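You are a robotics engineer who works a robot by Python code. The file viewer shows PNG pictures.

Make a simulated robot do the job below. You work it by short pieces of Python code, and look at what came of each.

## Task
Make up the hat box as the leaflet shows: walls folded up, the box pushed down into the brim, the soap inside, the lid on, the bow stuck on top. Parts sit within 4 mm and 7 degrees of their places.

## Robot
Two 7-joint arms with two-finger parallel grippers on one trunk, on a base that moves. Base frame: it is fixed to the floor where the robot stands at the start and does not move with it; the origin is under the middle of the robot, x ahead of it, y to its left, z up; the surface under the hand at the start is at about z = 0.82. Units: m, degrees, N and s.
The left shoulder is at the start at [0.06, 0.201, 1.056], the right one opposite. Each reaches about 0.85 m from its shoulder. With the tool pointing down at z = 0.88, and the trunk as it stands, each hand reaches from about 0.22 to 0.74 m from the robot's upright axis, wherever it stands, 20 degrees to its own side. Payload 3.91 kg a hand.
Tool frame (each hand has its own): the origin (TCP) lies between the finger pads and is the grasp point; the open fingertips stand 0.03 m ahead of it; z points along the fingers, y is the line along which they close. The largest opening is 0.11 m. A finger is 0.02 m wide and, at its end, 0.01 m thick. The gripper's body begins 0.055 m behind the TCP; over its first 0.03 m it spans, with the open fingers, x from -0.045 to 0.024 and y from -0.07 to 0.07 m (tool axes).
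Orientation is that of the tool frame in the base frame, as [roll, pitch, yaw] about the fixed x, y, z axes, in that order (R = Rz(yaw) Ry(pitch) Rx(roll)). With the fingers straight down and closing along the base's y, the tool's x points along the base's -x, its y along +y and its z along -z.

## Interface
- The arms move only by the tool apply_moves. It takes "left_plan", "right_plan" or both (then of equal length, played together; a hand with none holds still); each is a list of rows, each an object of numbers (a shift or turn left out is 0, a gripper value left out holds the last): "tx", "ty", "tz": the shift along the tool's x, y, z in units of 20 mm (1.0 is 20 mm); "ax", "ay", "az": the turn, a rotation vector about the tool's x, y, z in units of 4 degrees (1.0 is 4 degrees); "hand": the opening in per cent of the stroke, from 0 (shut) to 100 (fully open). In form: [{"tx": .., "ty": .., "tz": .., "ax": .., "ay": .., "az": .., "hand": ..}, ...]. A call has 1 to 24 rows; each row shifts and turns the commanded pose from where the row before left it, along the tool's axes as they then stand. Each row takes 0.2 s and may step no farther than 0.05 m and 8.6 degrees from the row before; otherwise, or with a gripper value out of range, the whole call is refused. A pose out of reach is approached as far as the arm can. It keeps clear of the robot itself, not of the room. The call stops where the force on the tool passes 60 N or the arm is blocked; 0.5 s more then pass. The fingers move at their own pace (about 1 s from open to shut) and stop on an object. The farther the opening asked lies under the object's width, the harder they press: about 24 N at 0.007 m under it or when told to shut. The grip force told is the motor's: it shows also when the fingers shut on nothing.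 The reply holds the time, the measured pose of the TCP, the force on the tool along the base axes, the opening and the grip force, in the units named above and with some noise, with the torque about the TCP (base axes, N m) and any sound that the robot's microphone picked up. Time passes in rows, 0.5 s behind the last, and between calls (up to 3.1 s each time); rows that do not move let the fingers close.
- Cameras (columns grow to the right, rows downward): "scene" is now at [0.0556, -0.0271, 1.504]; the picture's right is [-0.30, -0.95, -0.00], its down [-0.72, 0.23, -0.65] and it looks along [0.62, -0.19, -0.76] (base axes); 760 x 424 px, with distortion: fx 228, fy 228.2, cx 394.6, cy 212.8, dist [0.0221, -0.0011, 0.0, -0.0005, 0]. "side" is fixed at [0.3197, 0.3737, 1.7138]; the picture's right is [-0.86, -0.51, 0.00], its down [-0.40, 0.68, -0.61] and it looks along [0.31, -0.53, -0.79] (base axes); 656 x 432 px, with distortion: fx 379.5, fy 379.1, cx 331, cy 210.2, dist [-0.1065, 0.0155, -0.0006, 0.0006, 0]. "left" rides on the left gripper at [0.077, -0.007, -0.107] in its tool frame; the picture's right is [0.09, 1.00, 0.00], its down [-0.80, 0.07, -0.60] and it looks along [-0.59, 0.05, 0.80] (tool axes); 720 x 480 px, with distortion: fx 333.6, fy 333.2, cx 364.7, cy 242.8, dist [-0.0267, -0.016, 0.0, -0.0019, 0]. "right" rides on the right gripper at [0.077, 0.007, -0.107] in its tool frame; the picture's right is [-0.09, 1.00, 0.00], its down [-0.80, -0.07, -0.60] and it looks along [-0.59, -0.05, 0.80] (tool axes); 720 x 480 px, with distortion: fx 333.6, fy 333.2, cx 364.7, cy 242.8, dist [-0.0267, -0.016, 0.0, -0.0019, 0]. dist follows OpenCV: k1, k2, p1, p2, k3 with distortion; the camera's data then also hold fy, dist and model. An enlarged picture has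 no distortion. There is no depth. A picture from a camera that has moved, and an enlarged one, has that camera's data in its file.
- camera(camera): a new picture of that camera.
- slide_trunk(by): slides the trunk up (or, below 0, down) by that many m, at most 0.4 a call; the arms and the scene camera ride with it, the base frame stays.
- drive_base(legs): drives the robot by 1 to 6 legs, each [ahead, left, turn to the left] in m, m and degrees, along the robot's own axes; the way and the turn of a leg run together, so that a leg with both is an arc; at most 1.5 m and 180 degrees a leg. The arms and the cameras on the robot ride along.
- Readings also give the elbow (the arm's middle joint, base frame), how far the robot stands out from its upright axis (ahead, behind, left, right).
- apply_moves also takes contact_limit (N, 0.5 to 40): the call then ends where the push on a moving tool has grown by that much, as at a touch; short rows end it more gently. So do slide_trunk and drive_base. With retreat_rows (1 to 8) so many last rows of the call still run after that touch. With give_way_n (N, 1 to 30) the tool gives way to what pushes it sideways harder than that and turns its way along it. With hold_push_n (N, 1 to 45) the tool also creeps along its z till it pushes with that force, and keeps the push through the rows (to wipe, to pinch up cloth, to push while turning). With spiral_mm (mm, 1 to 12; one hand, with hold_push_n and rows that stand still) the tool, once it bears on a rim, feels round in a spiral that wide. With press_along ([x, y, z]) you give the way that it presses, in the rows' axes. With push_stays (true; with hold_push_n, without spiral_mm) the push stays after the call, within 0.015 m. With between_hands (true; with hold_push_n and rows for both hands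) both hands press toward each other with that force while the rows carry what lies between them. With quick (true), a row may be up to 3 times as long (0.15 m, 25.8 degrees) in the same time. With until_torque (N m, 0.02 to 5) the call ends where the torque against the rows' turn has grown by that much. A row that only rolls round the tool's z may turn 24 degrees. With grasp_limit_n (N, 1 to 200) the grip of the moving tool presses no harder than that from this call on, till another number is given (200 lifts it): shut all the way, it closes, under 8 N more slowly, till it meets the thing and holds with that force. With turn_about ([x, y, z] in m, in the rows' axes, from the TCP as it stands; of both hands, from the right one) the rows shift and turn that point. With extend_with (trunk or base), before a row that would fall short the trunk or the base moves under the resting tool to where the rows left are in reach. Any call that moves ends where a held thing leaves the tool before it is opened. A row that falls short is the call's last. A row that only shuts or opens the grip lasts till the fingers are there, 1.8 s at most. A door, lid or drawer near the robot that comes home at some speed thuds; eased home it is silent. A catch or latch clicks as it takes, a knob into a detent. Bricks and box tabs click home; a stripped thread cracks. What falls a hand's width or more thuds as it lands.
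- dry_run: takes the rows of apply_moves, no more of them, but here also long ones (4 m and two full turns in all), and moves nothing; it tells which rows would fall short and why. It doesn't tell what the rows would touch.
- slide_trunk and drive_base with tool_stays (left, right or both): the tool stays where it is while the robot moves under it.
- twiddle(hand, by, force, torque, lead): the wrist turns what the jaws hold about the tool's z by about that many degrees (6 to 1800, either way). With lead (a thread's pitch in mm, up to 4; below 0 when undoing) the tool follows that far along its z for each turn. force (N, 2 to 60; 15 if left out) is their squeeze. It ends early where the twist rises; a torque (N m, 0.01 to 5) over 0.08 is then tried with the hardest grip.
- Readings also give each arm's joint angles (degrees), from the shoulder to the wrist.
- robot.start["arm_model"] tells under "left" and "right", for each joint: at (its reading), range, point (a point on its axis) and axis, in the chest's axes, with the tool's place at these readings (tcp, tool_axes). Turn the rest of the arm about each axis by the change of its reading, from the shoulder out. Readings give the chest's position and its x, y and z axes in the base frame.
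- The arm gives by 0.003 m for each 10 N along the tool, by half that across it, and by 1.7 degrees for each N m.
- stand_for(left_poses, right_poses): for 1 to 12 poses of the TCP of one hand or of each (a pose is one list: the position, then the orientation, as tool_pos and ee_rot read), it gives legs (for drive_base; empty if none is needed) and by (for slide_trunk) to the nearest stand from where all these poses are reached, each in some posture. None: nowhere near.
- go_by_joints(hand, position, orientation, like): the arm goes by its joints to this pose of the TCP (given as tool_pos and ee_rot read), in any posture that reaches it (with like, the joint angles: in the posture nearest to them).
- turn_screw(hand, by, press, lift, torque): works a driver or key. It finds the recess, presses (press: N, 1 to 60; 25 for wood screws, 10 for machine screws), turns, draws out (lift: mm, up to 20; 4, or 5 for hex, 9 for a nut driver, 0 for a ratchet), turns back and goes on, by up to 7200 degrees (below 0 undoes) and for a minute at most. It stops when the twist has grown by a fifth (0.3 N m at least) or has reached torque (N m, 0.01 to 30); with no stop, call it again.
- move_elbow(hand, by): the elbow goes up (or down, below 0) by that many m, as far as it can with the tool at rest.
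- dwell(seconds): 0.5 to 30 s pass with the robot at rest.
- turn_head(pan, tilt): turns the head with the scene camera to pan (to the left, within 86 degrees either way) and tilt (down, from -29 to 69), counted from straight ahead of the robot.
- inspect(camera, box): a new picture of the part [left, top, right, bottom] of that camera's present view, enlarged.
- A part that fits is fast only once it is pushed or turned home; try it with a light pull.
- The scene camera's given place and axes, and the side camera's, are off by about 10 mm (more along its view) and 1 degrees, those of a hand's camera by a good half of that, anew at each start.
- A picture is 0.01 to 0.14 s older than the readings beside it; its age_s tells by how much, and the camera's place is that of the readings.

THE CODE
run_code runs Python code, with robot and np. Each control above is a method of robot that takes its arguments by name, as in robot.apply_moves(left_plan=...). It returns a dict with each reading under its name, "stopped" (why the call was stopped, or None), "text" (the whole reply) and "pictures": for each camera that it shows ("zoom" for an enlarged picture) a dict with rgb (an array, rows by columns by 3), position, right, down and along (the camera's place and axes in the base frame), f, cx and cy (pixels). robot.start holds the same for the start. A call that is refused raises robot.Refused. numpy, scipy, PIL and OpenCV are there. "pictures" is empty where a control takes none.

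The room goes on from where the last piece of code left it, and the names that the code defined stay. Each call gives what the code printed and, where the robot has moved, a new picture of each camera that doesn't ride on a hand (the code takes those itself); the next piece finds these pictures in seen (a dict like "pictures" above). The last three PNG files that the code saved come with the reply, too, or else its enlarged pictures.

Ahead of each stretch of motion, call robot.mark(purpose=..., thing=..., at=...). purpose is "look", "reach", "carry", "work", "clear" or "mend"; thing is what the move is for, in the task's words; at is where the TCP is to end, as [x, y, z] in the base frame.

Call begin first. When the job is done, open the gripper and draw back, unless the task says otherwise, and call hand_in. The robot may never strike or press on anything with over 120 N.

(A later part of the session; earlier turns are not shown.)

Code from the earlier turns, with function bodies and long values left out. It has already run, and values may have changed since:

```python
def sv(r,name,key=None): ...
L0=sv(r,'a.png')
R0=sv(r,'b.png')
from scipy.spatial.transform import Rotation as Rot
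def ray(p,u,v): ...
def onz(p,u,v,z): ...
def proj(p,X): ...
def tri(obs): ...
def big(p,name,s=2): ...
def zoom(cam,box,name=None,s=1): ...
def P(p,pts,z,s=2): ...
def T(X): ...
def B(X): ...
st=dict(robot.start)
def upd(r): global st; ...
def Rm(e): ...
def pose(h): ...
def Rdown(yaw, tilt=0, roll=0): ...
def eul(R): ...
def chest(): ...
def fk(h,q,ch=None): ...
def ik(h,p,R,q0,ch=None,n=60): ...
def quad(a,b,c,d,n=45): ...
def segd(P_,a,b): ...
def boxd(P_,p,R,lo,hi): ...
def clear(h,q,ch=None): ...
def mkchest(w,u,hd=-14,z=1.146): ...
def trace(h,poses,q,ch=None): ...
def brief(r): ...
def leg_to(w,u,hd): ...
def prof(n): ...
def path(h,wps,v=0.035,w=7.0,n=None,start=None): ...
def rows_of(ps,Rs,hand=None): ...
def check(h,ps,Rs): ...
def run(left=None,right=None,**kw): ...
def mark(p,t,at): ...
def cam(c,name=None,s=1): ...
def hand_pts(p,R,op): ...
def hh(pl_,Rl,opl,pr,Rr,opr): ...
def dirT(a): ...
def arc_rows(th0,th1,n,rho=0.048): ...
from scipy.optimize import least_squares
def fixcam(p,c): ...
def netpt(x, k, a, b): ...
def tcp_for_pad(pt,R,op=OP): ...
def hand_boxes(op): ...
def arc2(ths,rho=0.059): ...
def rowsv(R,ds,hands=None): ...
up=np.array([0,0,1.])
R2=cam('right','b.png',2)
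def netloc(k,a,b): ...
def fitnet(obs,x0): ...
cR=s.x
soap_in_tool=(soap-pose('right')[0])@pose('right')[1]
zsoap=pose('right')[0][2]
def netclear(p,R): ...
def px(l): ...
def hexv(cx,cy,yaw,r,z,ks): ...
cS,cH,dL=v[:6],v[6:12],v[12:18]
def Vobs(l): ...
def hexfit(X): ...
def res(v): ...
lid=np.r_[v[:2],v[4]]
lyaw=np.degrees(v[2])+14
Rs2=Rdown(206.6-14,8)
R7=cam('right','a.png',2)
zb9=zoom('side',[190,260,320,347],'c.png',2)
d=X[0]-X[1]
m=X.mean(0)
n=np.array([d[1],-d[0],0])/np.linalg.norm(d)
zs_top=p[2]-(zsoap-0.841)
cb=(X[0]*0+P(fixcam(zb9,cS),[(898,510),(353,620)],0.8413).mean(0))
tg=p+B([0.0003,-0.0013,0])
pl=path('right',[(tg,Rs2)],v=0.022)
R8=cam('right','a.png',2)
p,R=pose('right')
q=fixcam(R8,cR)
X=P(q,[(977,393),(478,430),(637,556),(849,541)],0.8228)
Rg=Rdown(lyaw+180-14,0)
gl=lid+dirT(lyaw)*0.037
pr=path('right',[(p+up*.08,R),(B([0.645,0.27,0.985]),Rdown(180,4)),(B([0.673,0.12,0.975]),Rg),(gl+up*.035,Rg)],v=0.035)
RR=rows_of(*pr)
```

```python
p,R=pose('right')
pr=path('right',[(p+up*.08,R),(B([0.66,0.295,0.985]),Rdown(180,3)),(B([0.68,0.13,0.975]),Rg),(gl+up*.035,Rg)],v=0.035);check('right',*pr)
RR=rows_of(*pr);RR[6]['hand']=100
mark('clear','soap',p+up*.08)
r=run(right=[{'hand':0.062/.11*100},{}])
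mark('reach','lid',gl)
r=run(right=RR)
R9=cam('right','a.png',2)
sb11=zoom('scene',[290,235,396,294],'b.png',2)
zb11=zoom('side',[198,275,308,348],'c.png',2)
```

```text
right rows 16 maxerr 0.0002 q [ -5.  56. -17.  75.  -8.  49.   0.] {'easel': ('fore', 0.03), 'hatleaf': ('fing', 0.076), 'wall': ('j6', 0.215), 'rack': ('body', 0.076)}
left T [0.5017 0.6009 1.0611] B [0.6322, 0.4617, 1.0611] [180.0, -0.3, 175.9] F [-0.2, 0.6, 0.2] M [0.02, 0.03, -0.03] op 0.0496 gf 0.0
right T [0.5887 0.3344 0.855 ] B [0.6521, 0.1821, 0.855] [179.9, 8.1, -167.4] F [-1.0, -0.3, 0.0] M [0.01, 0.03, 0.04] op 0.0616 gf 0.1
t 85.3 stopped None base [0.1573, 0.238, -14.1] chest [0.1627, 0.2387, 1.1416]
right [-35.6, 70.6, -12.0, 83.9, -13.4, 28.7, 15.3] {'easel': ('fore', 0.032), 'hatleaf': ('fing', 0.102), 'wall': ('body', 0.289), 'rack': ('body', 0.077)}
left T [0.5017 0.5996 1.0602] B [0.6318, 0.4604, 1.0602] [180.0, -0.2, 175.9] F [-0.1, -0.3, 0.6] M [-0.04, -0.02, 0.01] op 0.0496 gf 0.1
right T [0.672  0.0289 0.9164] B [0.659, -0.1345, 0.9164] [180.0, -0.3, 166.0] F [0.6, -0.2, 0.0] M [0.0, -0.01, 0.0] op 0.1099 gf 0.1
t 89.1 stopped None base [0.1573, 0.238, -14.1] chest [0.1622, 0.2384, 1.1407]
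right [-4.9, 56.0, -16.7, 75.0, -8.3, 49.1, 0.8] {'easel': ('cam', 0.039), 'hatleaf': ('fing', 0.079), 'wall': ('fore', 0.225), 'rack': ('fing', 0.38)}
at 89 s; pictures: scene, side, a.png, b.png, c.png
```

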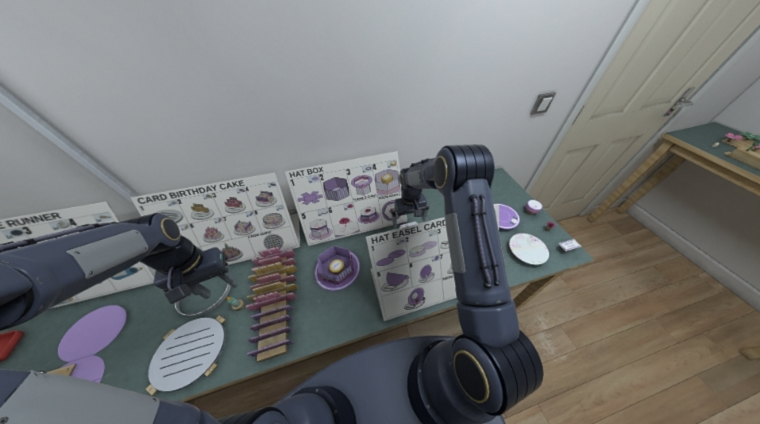

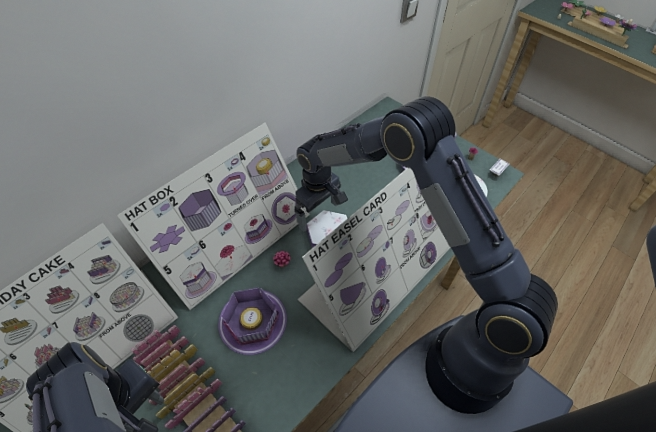

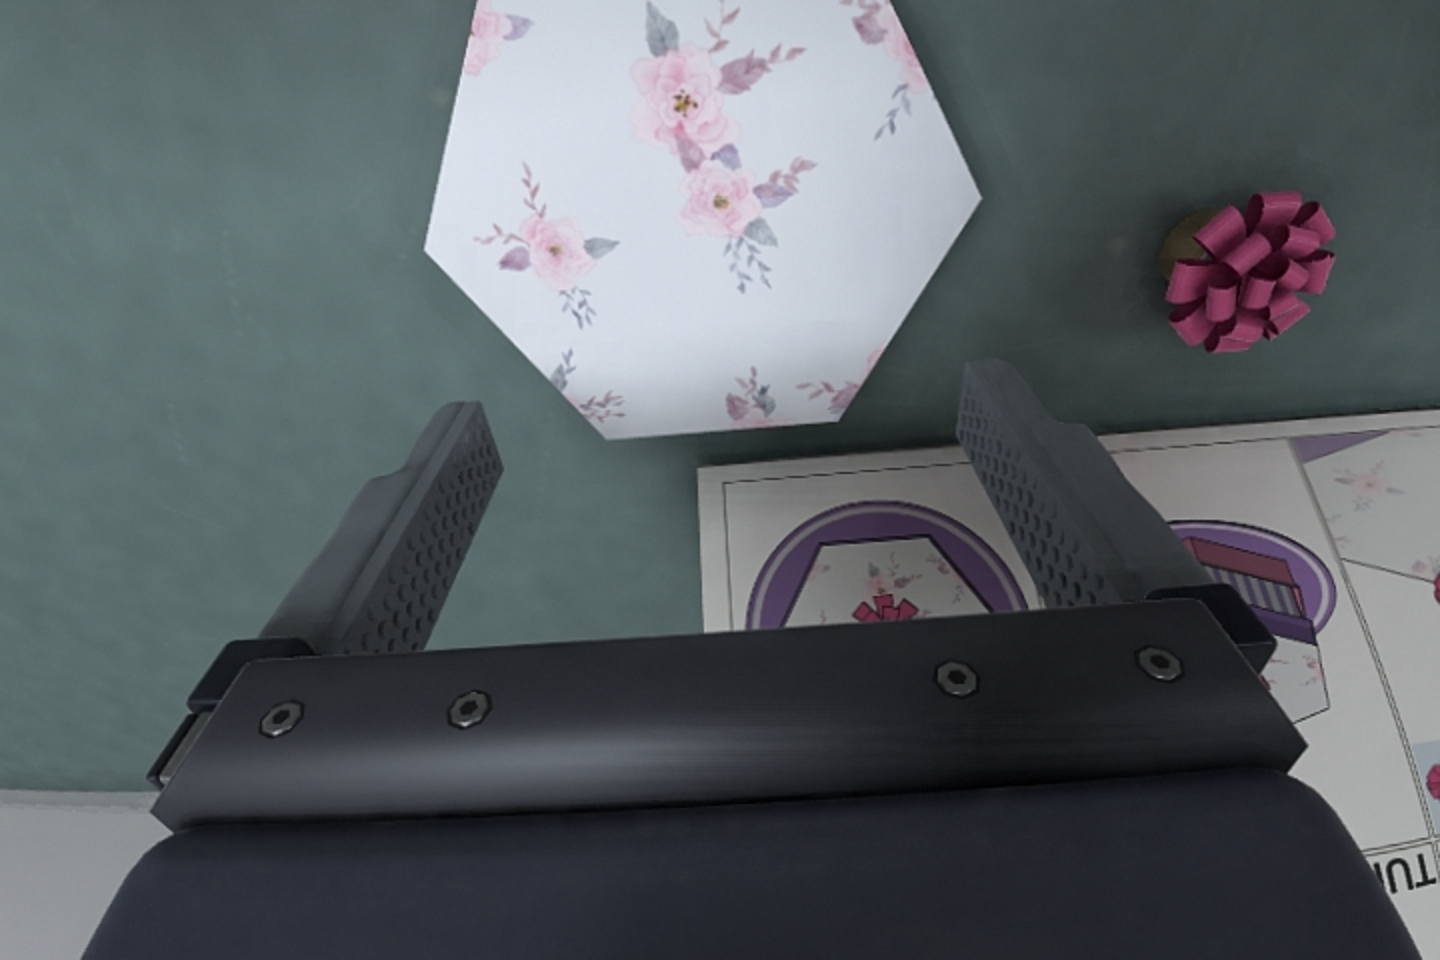

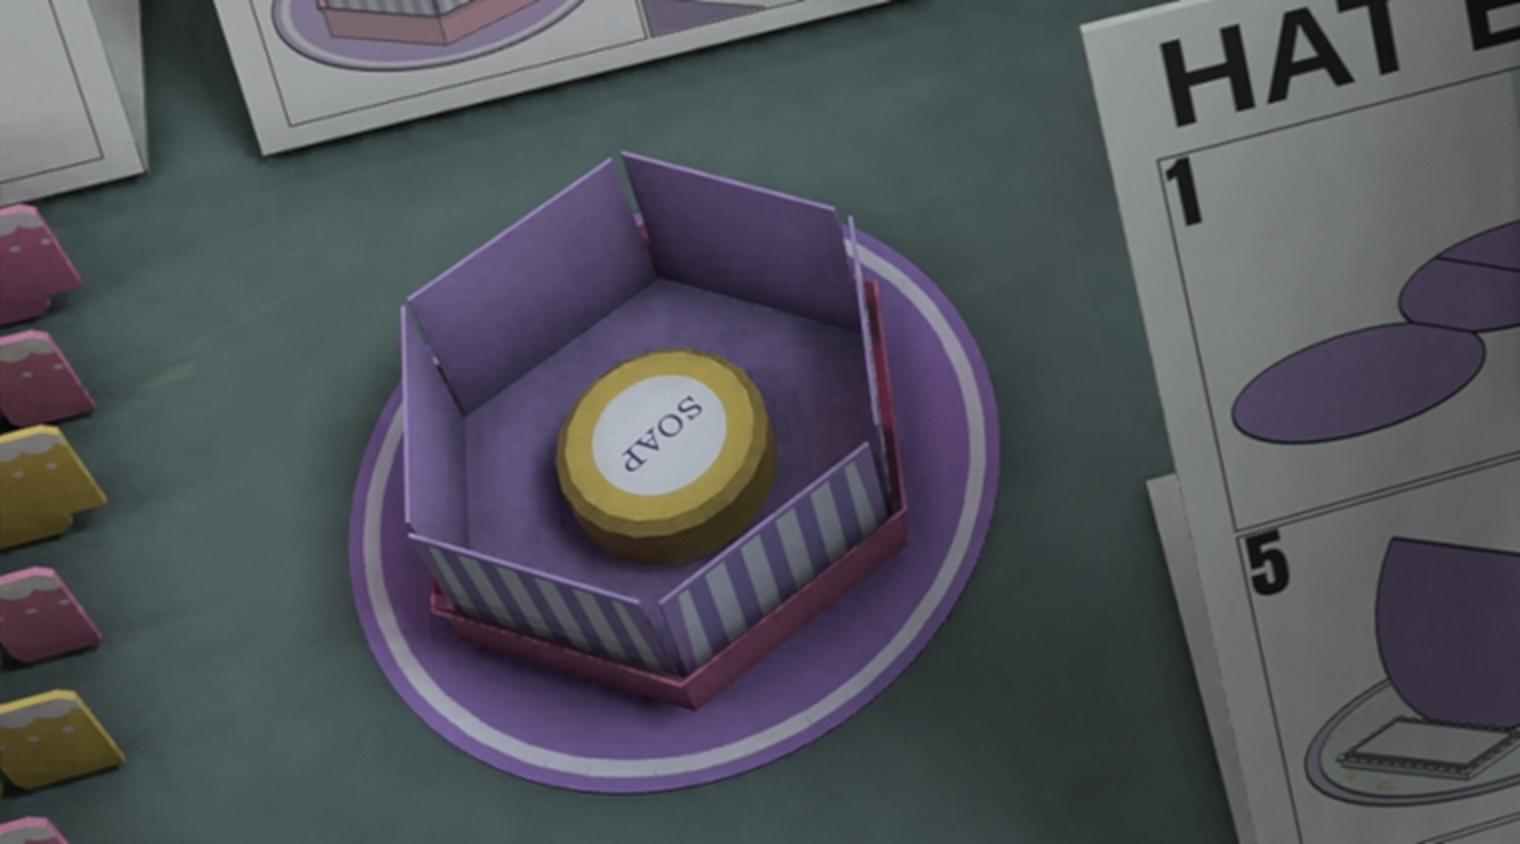

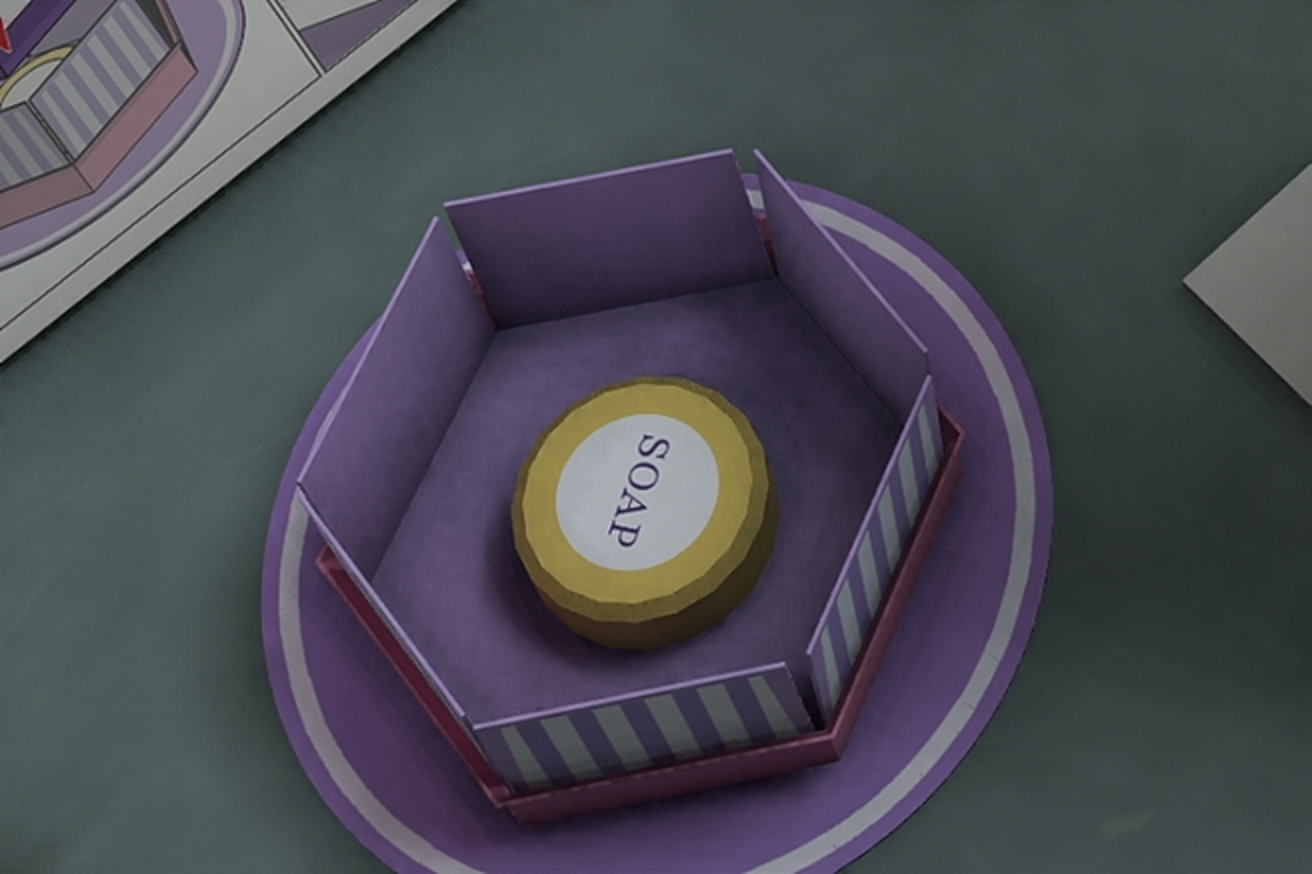

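```python
wS=[(300,487),(464,716),(474,728),(784,664),(810,652),(930,377),(926,351),(756,151),(732,151),(444,205),(437,218),(300,482)]
wH=[(404,308),(408,523),(411,535),(639,602),(661,602),(868,444),(877,424),(851,217),(835,209),(622,152),(611,159),(409,300)]
qS,qH=fixcam(zb11,cS),fixcam(sb11,cH)
W=np.array([tri([(qS,*px(a)),(qH,*px(b))])[0] for a,b in zip(wS,wH)]);print(T(W))
Xb=P(qS,[(499,806),(833,734),(964,432),(316,561)],0.8413);cb=(Xb[2]+Xb[3])/2;print('band centre',T(cb))
zw=np.median(W[:,2]);WS=P(qS,wS,0.8815);WH=P(qH,wH,0.8815)
for nm,Y in(('side',WS),('head',WH)):
    print(nm,[round(float(((Y[2*k]+Y[2*k+1])/2-cb)@dirT(86.8+60*k)),4) for k in range(6)],[round(float(np.linalg.norm(Y[2*k]-Y[2*k+1])),4) for k in range(6)],[round(float(np.degrees(np.arctan2(*(Y[2*k+1]-Y[2*k])[1::-1]))+14-90-60*k)%360,1) for k in range(6)])
X,er=tri([(qS,*px((637,492))),(qH,*px((659,435)))]);print('soap',T(X),er,T(P(qS,[(637,492)],.843)))
p,R=pose('right');q=fixcam(R9,cR)
for z in(.8595,.861):
    X=P(q,[(425,249),(981,197),(838,421),(607,439)],z);print(T(X),'\n',(X-p)@R,np.linalg.norm(X[0]-X[1])*.866)
lc=(X[0]+X[1])/2;print(T(lc),np.degrees(np.arctan2(*(X[1]-X[0])[1::-1]))+14-90)
```

```text
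[[0.6286 0.3932 0.8801]
 [0.5686 0.3972 0.8796]
 [0.5661 0.3971 0.8781]
 [0.5325 0.3467 0.8795]
 [0.5305 0.3417 0.8803]
 [0.5576 0.2883 0.8794]
 [0.5625 0.2853 0.8792]
 [0.6221 0.2819 0.8794]
 [0.6258 0.2854 0.8792]
 [0.659  0.3358 0.879 ]
 [0.6573 0.3387 0.8796]
 [0.6304 0.3922 0.8794]]
band centre [[0.5953 0.3408 0.8413]]
side [0.0544, 0.0567, 0.0579, 0.0569, 0.0546, 0.0536] [0.0608, 0.0601, 0.0595, 0.0596, 0.0601, 0.0599] [85.9, 86.9, 86.7, 86.8, 86.6, 86.8]
head [0.0542, 0.0565, 0.0582, 0.0575, 0.0548, 0.0531] [0.0596, 0.0597, 0.0595, 0.0598, 0.06, 0.0598] [86.5, 86.8, 86.3, 86.7, 86.7, 86.9]
soap [[0.5963 0.3413 0.8424]] [np.float64(8.83141817520906e-05), np.float64(8.831418175202517e-05)] [[0.5962 0.3413 0.843 ]]
[[ 0.6336 -0.0376  0.8595]
 [ 0.6332  0.0914  0.8595]
 [ 0.6892  0.0594  0.8595]
 [ 0.6894 -0.005   0.8595]] 
 [[ 0.038  -0.0665  0.0571]
 [ 0.0384  0.0625  0.0571]
 [-0.0176  0.0304  0.0568]
 [-0.0178 -0.034   0.0568]] 0.11174501976924466
[[ 0.6332 -0.0369  0.861 ]
 [ 0.6329  0.0909  0.861 ]
 [ 0.6883  0.0591  0.861 ]
 [ 0.6885 -0.0046  0.861 ]] 
 [[ 0.0384 -0.0658  0.0556]
 [ 0.0388  0.062   0.0556]
 [-0.0167  0.0302  0.0553]
 [-0.0169 -0.0336  0.0553]] 0.11068982820370918
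[[0.6331 0.027  0.861 ]] 0.16976834656919948
at 89 s; pictures: none, as the robot has not moved
```

```python
p,R=pose('right');X=P(q,[(425,249),(981,197)],0.8585);lc=X.mean(0);lyaw=0.15
Rg=Rdown(lyaw+166,0);gl=lc+dirT(lyaw)*0.037;gl[2]=0.8798;print(T(gl))
pr=path('right',[(gl+up*.018,Rg),(gl,Rg)],n=5)
mark('reach','lid',gl)
r=run(right=rows_of(*pr),contact_limit=2.5)
R10=cam('right','a.png',2)
zl3=zoom('side',[285,195,365,248],'c.png',2)
```

```text
[[0.6707 0.027  0.8798]]
left T [0.5017 0.5995 1.0602] B [0.6318, 0.4603, 1.0602] [180.0, -0.2, 175.9] F [-0.6, 0.4, -0.4] M [-0.03, 0.02, -0.01] op 0.0496 gf 0.0
right T [0.6738 0.0282 0.8801] B [0.6606, -0.1356, 0.8801] [-179.9, 0.1, 166.5] F [0.5, 0.6, -0.7] M [-0.04, -0.03, -0.04] op 0.1099 gf 0.0
t 90.9 stopped None base [0.1573, 0.238, -14.1] chest [0.1623, 0.2384, 1.1407]
right [-3.3, 59.8, -16.5, 74.7, -8.5, 44.8, 0.4] {'easel': ('cam', 0.033), 'hatleaf': ('fing', 0.061), 'wall': ('fore', 0.226), 'rack': ('body', 0.381)}
at 91 s; pictures: scene, side, a.png, c.png
```

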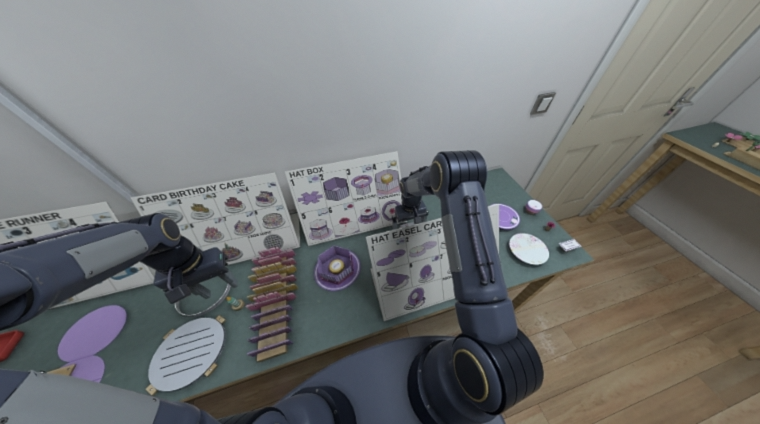

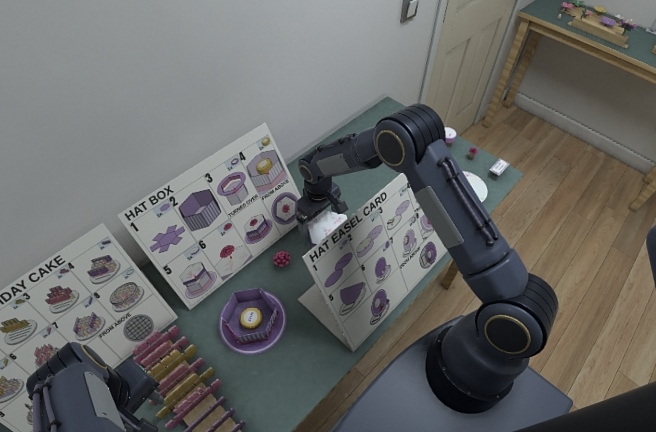

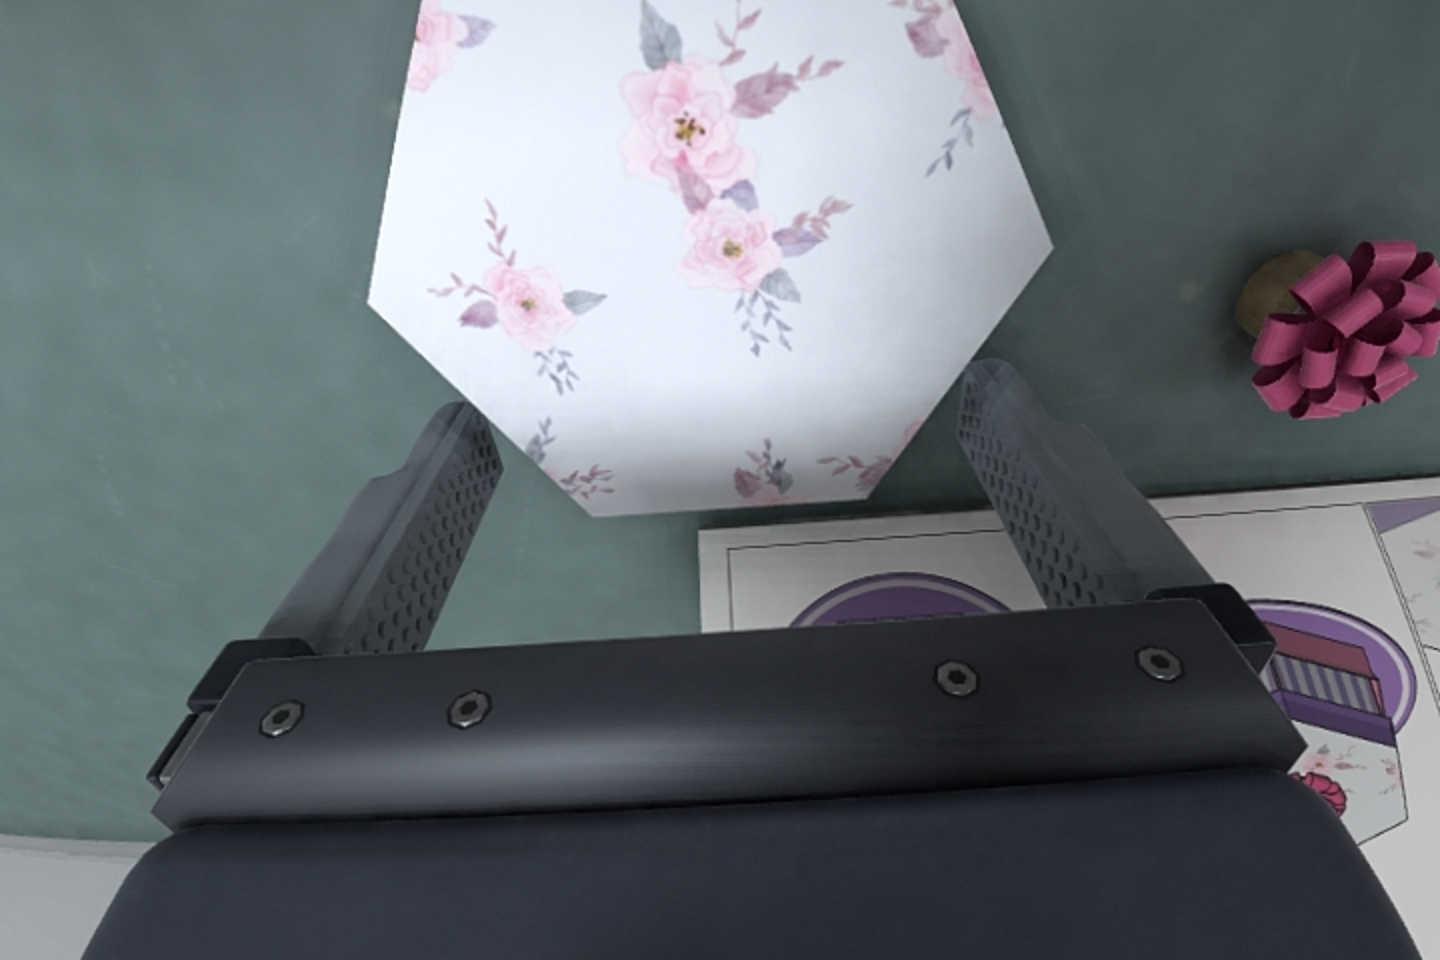

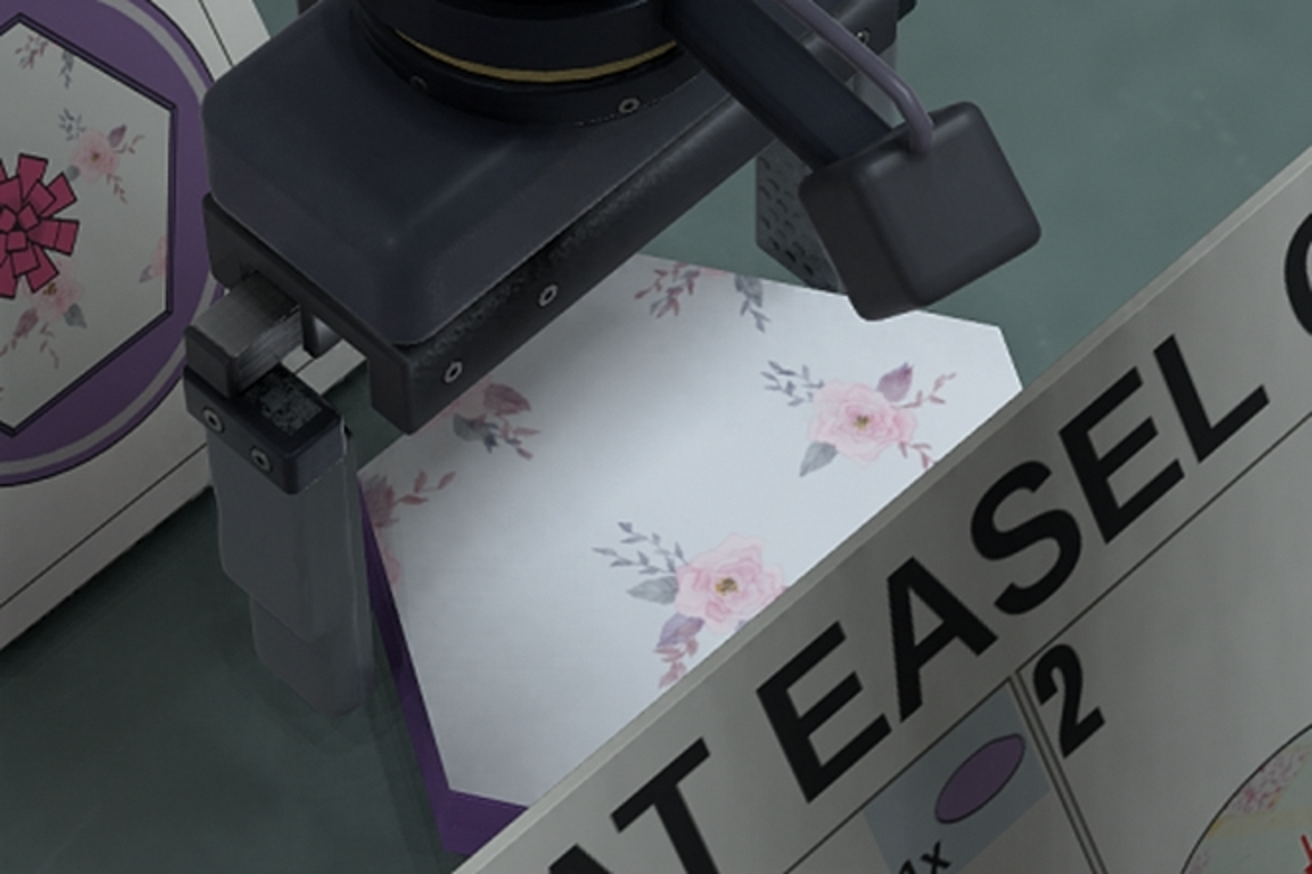

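```python
p,R=pose('right');q9,q10=fixcam(R9,cR),fixcam(R10,cR)
X=np.array([tri([(q9,*px(a)),(q10,*px(b))])[0] for a,b in zip([(425,249),(981,197),(838,421),(607,439)],[(368,303),(1053,247),(866,499),(594,517)])])
print(T(X),'\n',(X-p)@R,np.linalg.norm(X[0]-X[1])*.866)
def fitlid(q,pts,ks,af,x0):
    r_=af/1.732
    def rs(x):
        Rn=Rot.from_rotvec(x[3:]).as_matrix();V=hexv(0,0,0,r_,0,ks)@Rn.T+x[:3];return (proj(q,V)-px(pts)).ravel()
    s=least_squares(rs,x0,x_scale=.001);return s.x[:3],Rot.from_rotvec(s.x[3:]).as_matrix(),np.abs(s.fun).max()
for af in(.1125,.1137):
    c,Rn,er=fitlid(q10,[(368,303),(1053,247),(866,499),(594,517)],[4,1,0,5],af,np.r_[lc,0,0,np.radians(-14)]);print(af,(c-p)@R,eul(Rn),er)
print(proj(q10,[p+R@np.array([sx*.0087,sy*.055,.0295]) for sy in(-1,1) for sx in(1,-1)])*2)
```

```text
[[ 0.6329 -0.0346  0.8648]
 [ 0.6333  0.0904  0.8615]
 [ 0.6875  0.0588  0.8625]
 [ 0.6869 -0.0035  0.8638]] 
 [[ 0.0415 -0.0625  0.0153]
 [ 0.04    0.0625  0.0184]
 [-0.0139  0.0304  0.0175]
 [-0.0129 -0.0318  0.0164]] 0.10831857081136546
0.1125 [ 0.0384 -0.0009  0.0222] [ -0.3937   0.3054 -13.7883] 0.4253371671145487
0.1137 [ 0.038  -0.001   0.0235] [ -0.3937   0.3054 -13.7883] 0.4253371121535565
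[[481.194  412.9107]
 [503.0776 475.209 ]
 [973.3916 375.3549]
 [964.0296 442.2057]]
at 91 s; pictures: none, as the robot has not moved
```

```python
def cam(c,name=None,s=1):
    r=robot.camera(camera=c)
    if 'right_tool_pos' in r: upd(r)
    p=r['pictures'][c]
    if name: big(p,name,s)
    return p
R10=cam('right');p,R=pose('right');print(T(p),eul(R));q10=fixcam(R10,cR)
print((np.array(R10['position'])-p)@R,(np.array(R2['position'])-np.array([0.6384,-0.6793,0.9107]))@Rm([-179.8,7.8,172.2]))
print(proj(q10,[p+R@np.array([sx*.0087,sy*.055,.0295]) for sy in(-1,1) for sx in(1,-1)])*2)
for af in(.1125,.1137):
    c,Rn,er=fitlid(q10,[(368,303),(1053,247),(866,499),(594,517)],[4,1,0,5],af,np.r_[lc,0,0,np.radians(-14)]);print(af,(c-p)@R,eul(Rn),er)
```

```text
[[0.6738 0.0282 0.8801]] [-179.9    0.1  166.5]
[ 0.079   0.0067 -0.1053] [ 0.0771  0.0071 -0.1075]
[[481.194  412.9107]
 [503.0776 475.209 ]
 [973.3916 375.3549]
 [964.0296 442.2057]]
0.1125 [ 0.0384 -0.0009  0.0222] [ -0.3937   0.3054 -13.7883] 0.4253371671145487
0.1137 [ 0.038  -0.001   0.0235] [ -0.3937   0.3054 -13.7883] 0.4253371121535565
at 91 s; pictures: none, as the robot has not moved
```

```python
MT={}
for h,pic in(('left',L0),('right',R0)):
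    Rt=Rm(robot.start[h+'_ee_rot']);MT[h]=(np.array([.077,-.007 if h=='left' else .007,-.107]),Rt.T@np.array([pic['right'],pic['down'],pic['along']]).T)
def tpose(h,pic):
    M=np.array([pic['right'],pic['down'],pic['along']]).T;Rt=Rot.from_matrix(M@MT[h][1].T).as_matrix();return np.array(pic['position'])-Rt@MT[h][0],Rt
def sync(h):
    pic=cam(h);p,R=tpose(h,pic);st[h+'_tool_pos']=list(p);st[h+'_ee_rot']=list(eul(R));return pic
sync('right');p,R=pose('right');print(T(p),eul(R),(c-p)@R)
mark('reach','lid',p)
r=run(right=[{'hand':0.088/.11*100},{},{},{}],grasp_limit_n=6)
R11=cam('right','a.png',2)
r=upd(robot.dwell(seconds=1.5));brief(r)
R12=cam('right','b.png',2)
zl3=zoom('side',[285,195,365,248],'c.png',2)
```

```text
[[0.6721 0.0281 0.8786]] [-179.8354    0.2388  166.7061] [ 0.0363 -0.0007  0.0219]
left T [0.5017 0.5995 1.0602] B [0.6318, 0.4603, 1.0602] [180.0, -0.2, 175.9] F [-0.2, -0.2, 0.0] M [0.0, -0.02, -0.01] op 0.0496 gf 0.2
right T [0.6739 0.0279 0.88  ] B [0.6606, -0.136, 0.88] [-179.9, 0.0, 166.5] F [-0.6, 0.9, -0.4] M [-0.01, -0.01, 0.01] op 0.1003 gf 5.4
t 92.7 stopped None base [0.1573, 0.238, -14.1] chest [0.1622, 0.2384, 1.1407]
right [-3.2, 59.9, -16.5, 74.5, -8.5, 45.1, 0.3] {'easel': ('cam', 0.033), 'hatleaf': ('fing', 0.061), 'wall': ('fore', 0.226), 'rack': ('body', 0.382)}
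left T [0.5017 0.5996 1.0602] B [0.6318, 0.4604, 1.0602] [180.0, -0.2, 175.9] F [0.4, 0.7, 0.2] M [0.0, -0.01, -0.03] op 0.0496 gf 0.0
right T [0.6739 0.0279 0.88  ] B [0.6606, -0.136, 0.88] [-179.9, 0.0, 166.5] F [-0.2, -0.9, 0.4] M [0.03, -0.01, 0.02] op 0.1003 gf 5.7
t 94.2 stopped None base [0.1573, 0.238, -14.1] chest [0.1622, 0.2384, 1.1407]
at 94 s; pictures: scene, side, a.png, b.png, c.png
```

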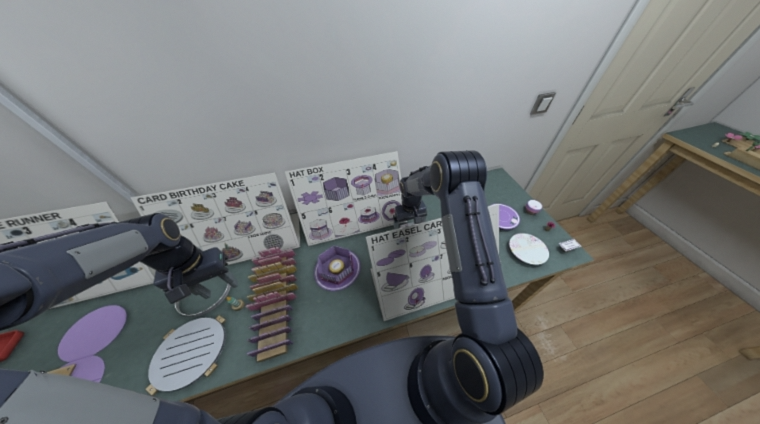

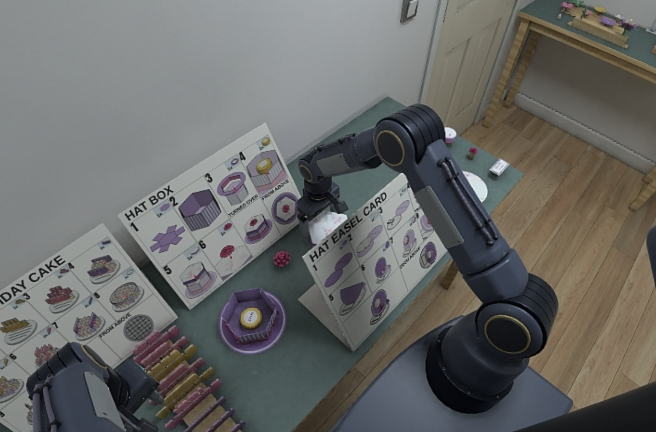

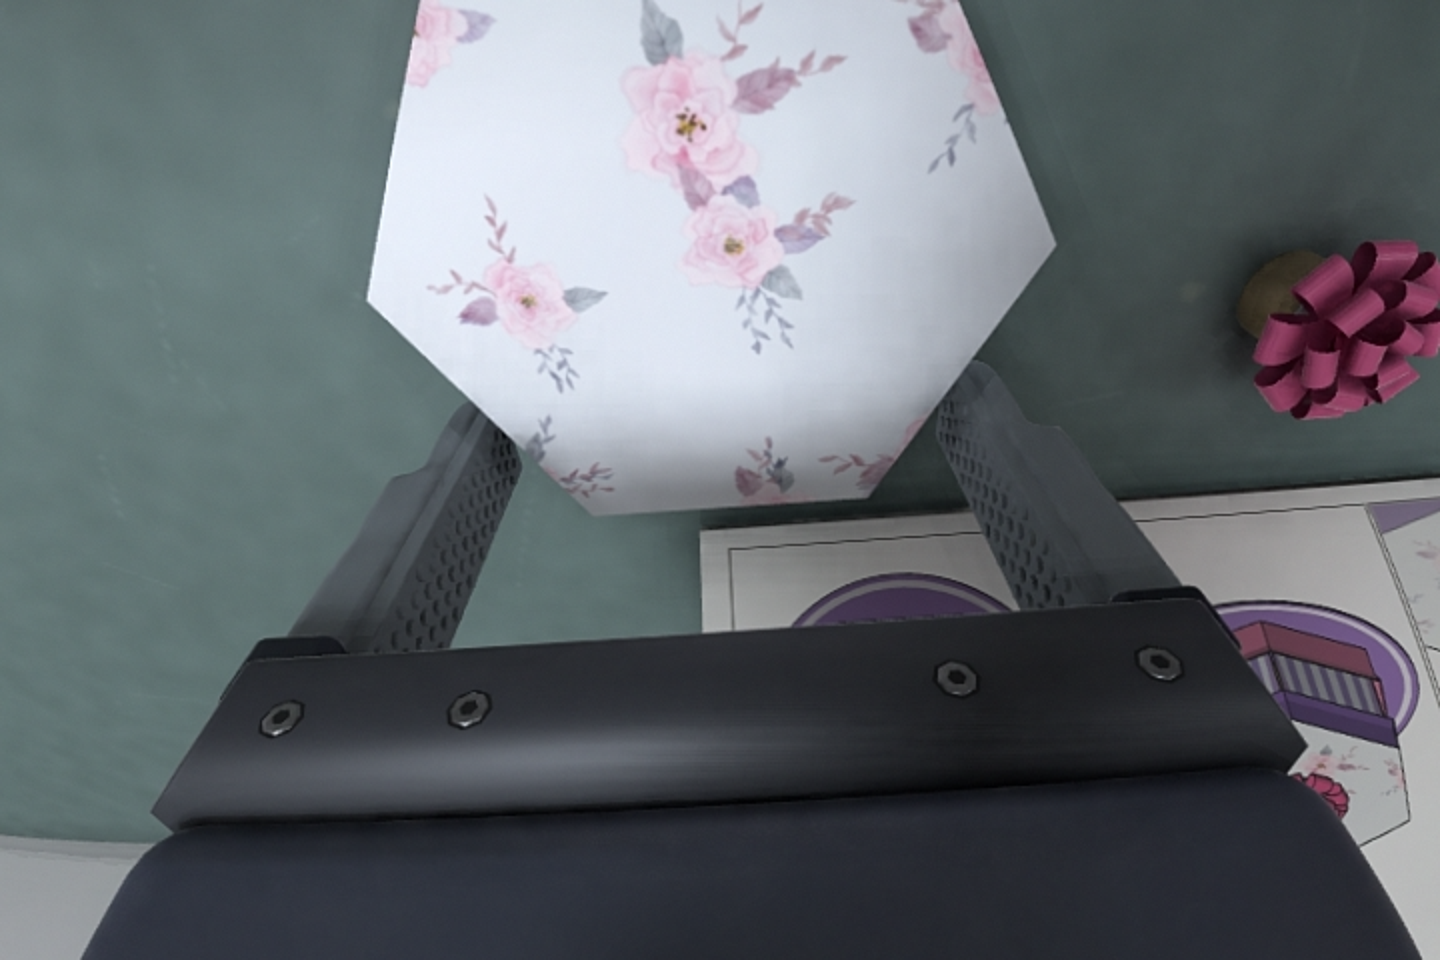

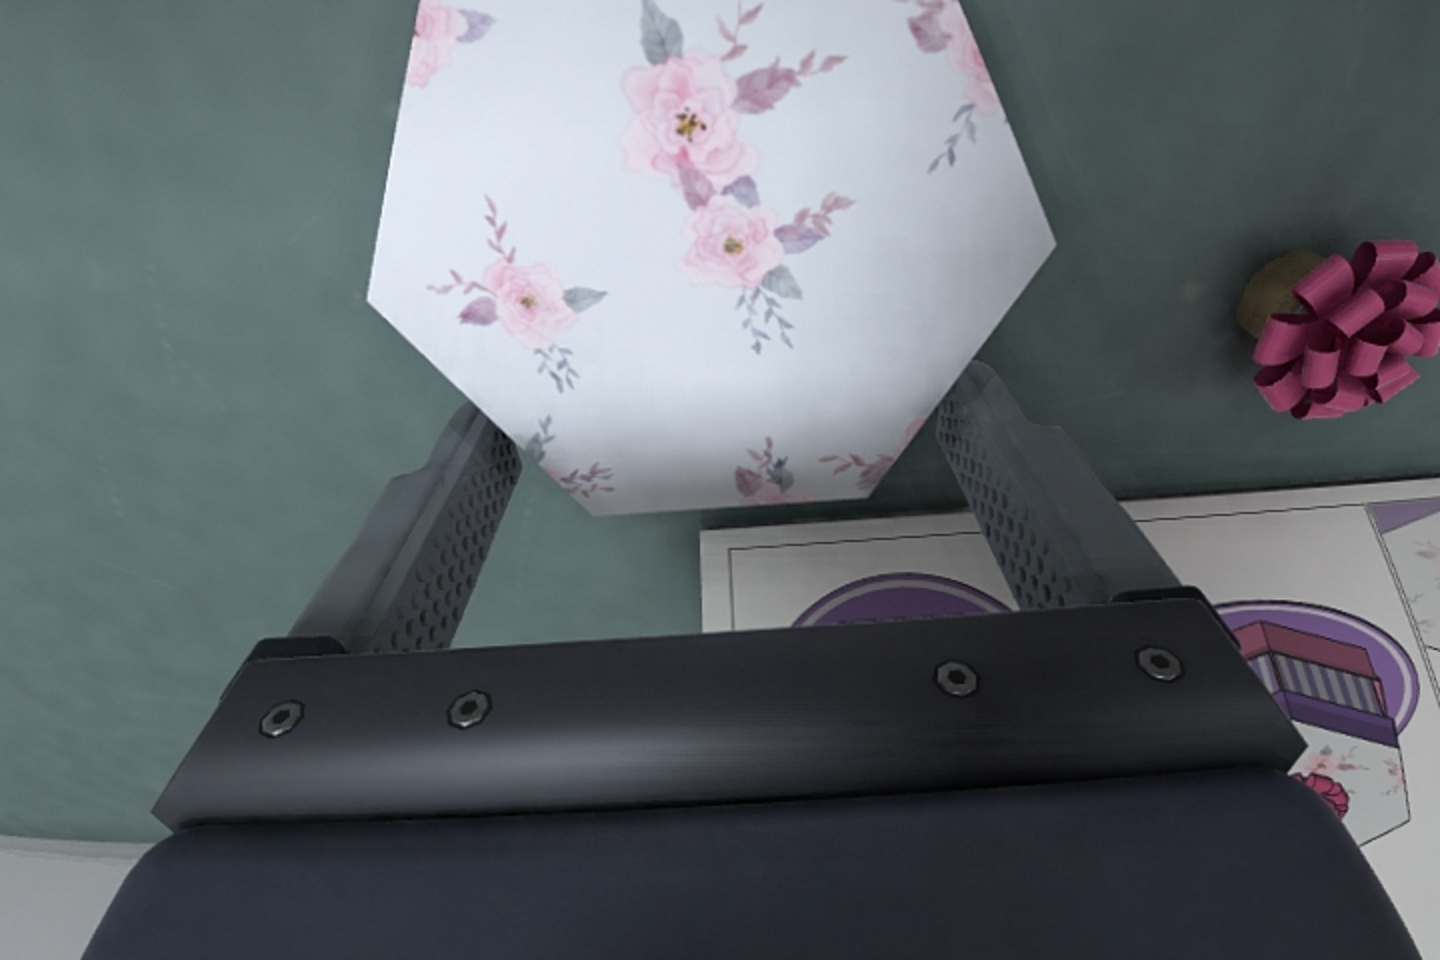

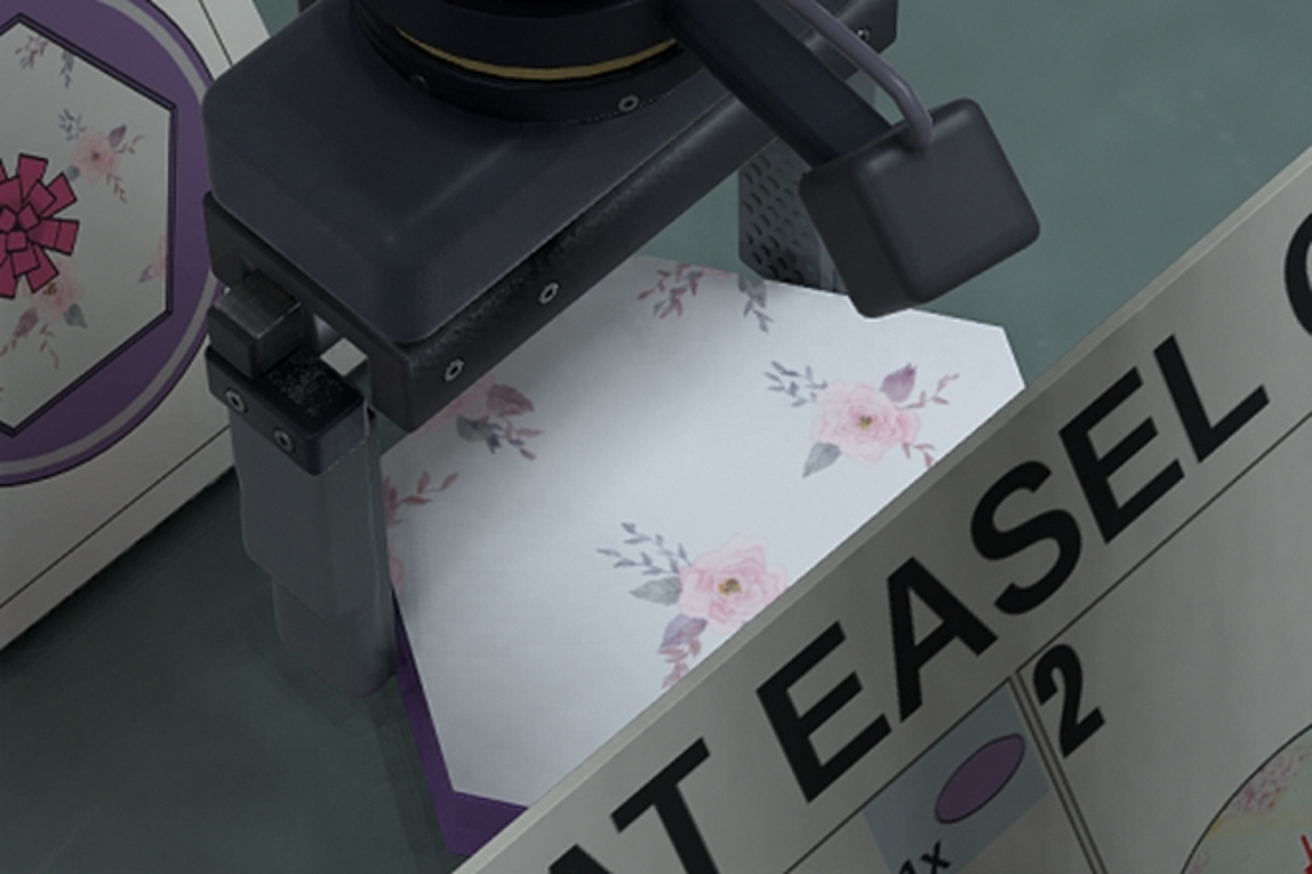

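```python
p,R=pose('right')
mark('carry','lid',p+up*.03)
r=run(right=rowsv(R,[up*.003,up*.007,up*.01,up*.007,up*.003]))
R13=cam('right','b.png',2)
zl3=zoom('side',[285,195,365,248],'c.png',2)
```

```text
left T [0.5017 0.5995 1.0602] B [0.6318, 0.4603, 1.0602] [180.0, -0.3, 175.9] F [0.0, -0.3, 0.1] M [-0.04, 0.01, 0.01] op 0.0496 gf 0.0
right T [0.6719 0.0277 0.9089] B [0.6586, -0.1357, 0.9089] [-179.9, 0.0, 166.5] F [0.7, -0.8, -0.9] M [-0.06, -0.02, 0.01] op 0.1003 gf 5.5
t 95.9 stopped None base [0.1573, 0.238, -14.1] chest [0.1622, 0.2384, 1.1407]
right [-4.6, 56.4, -16.6, 75.5, -8.6, 47.9, 0.6] {'easel': ('cam', 0.036), 'hatleaf': ('fing', 0.077), 'wall': ('fore', 0.227), 'rack': ('fing', 0.381)}
at 96 s; pictures: scene, side, b.png, c.png
```

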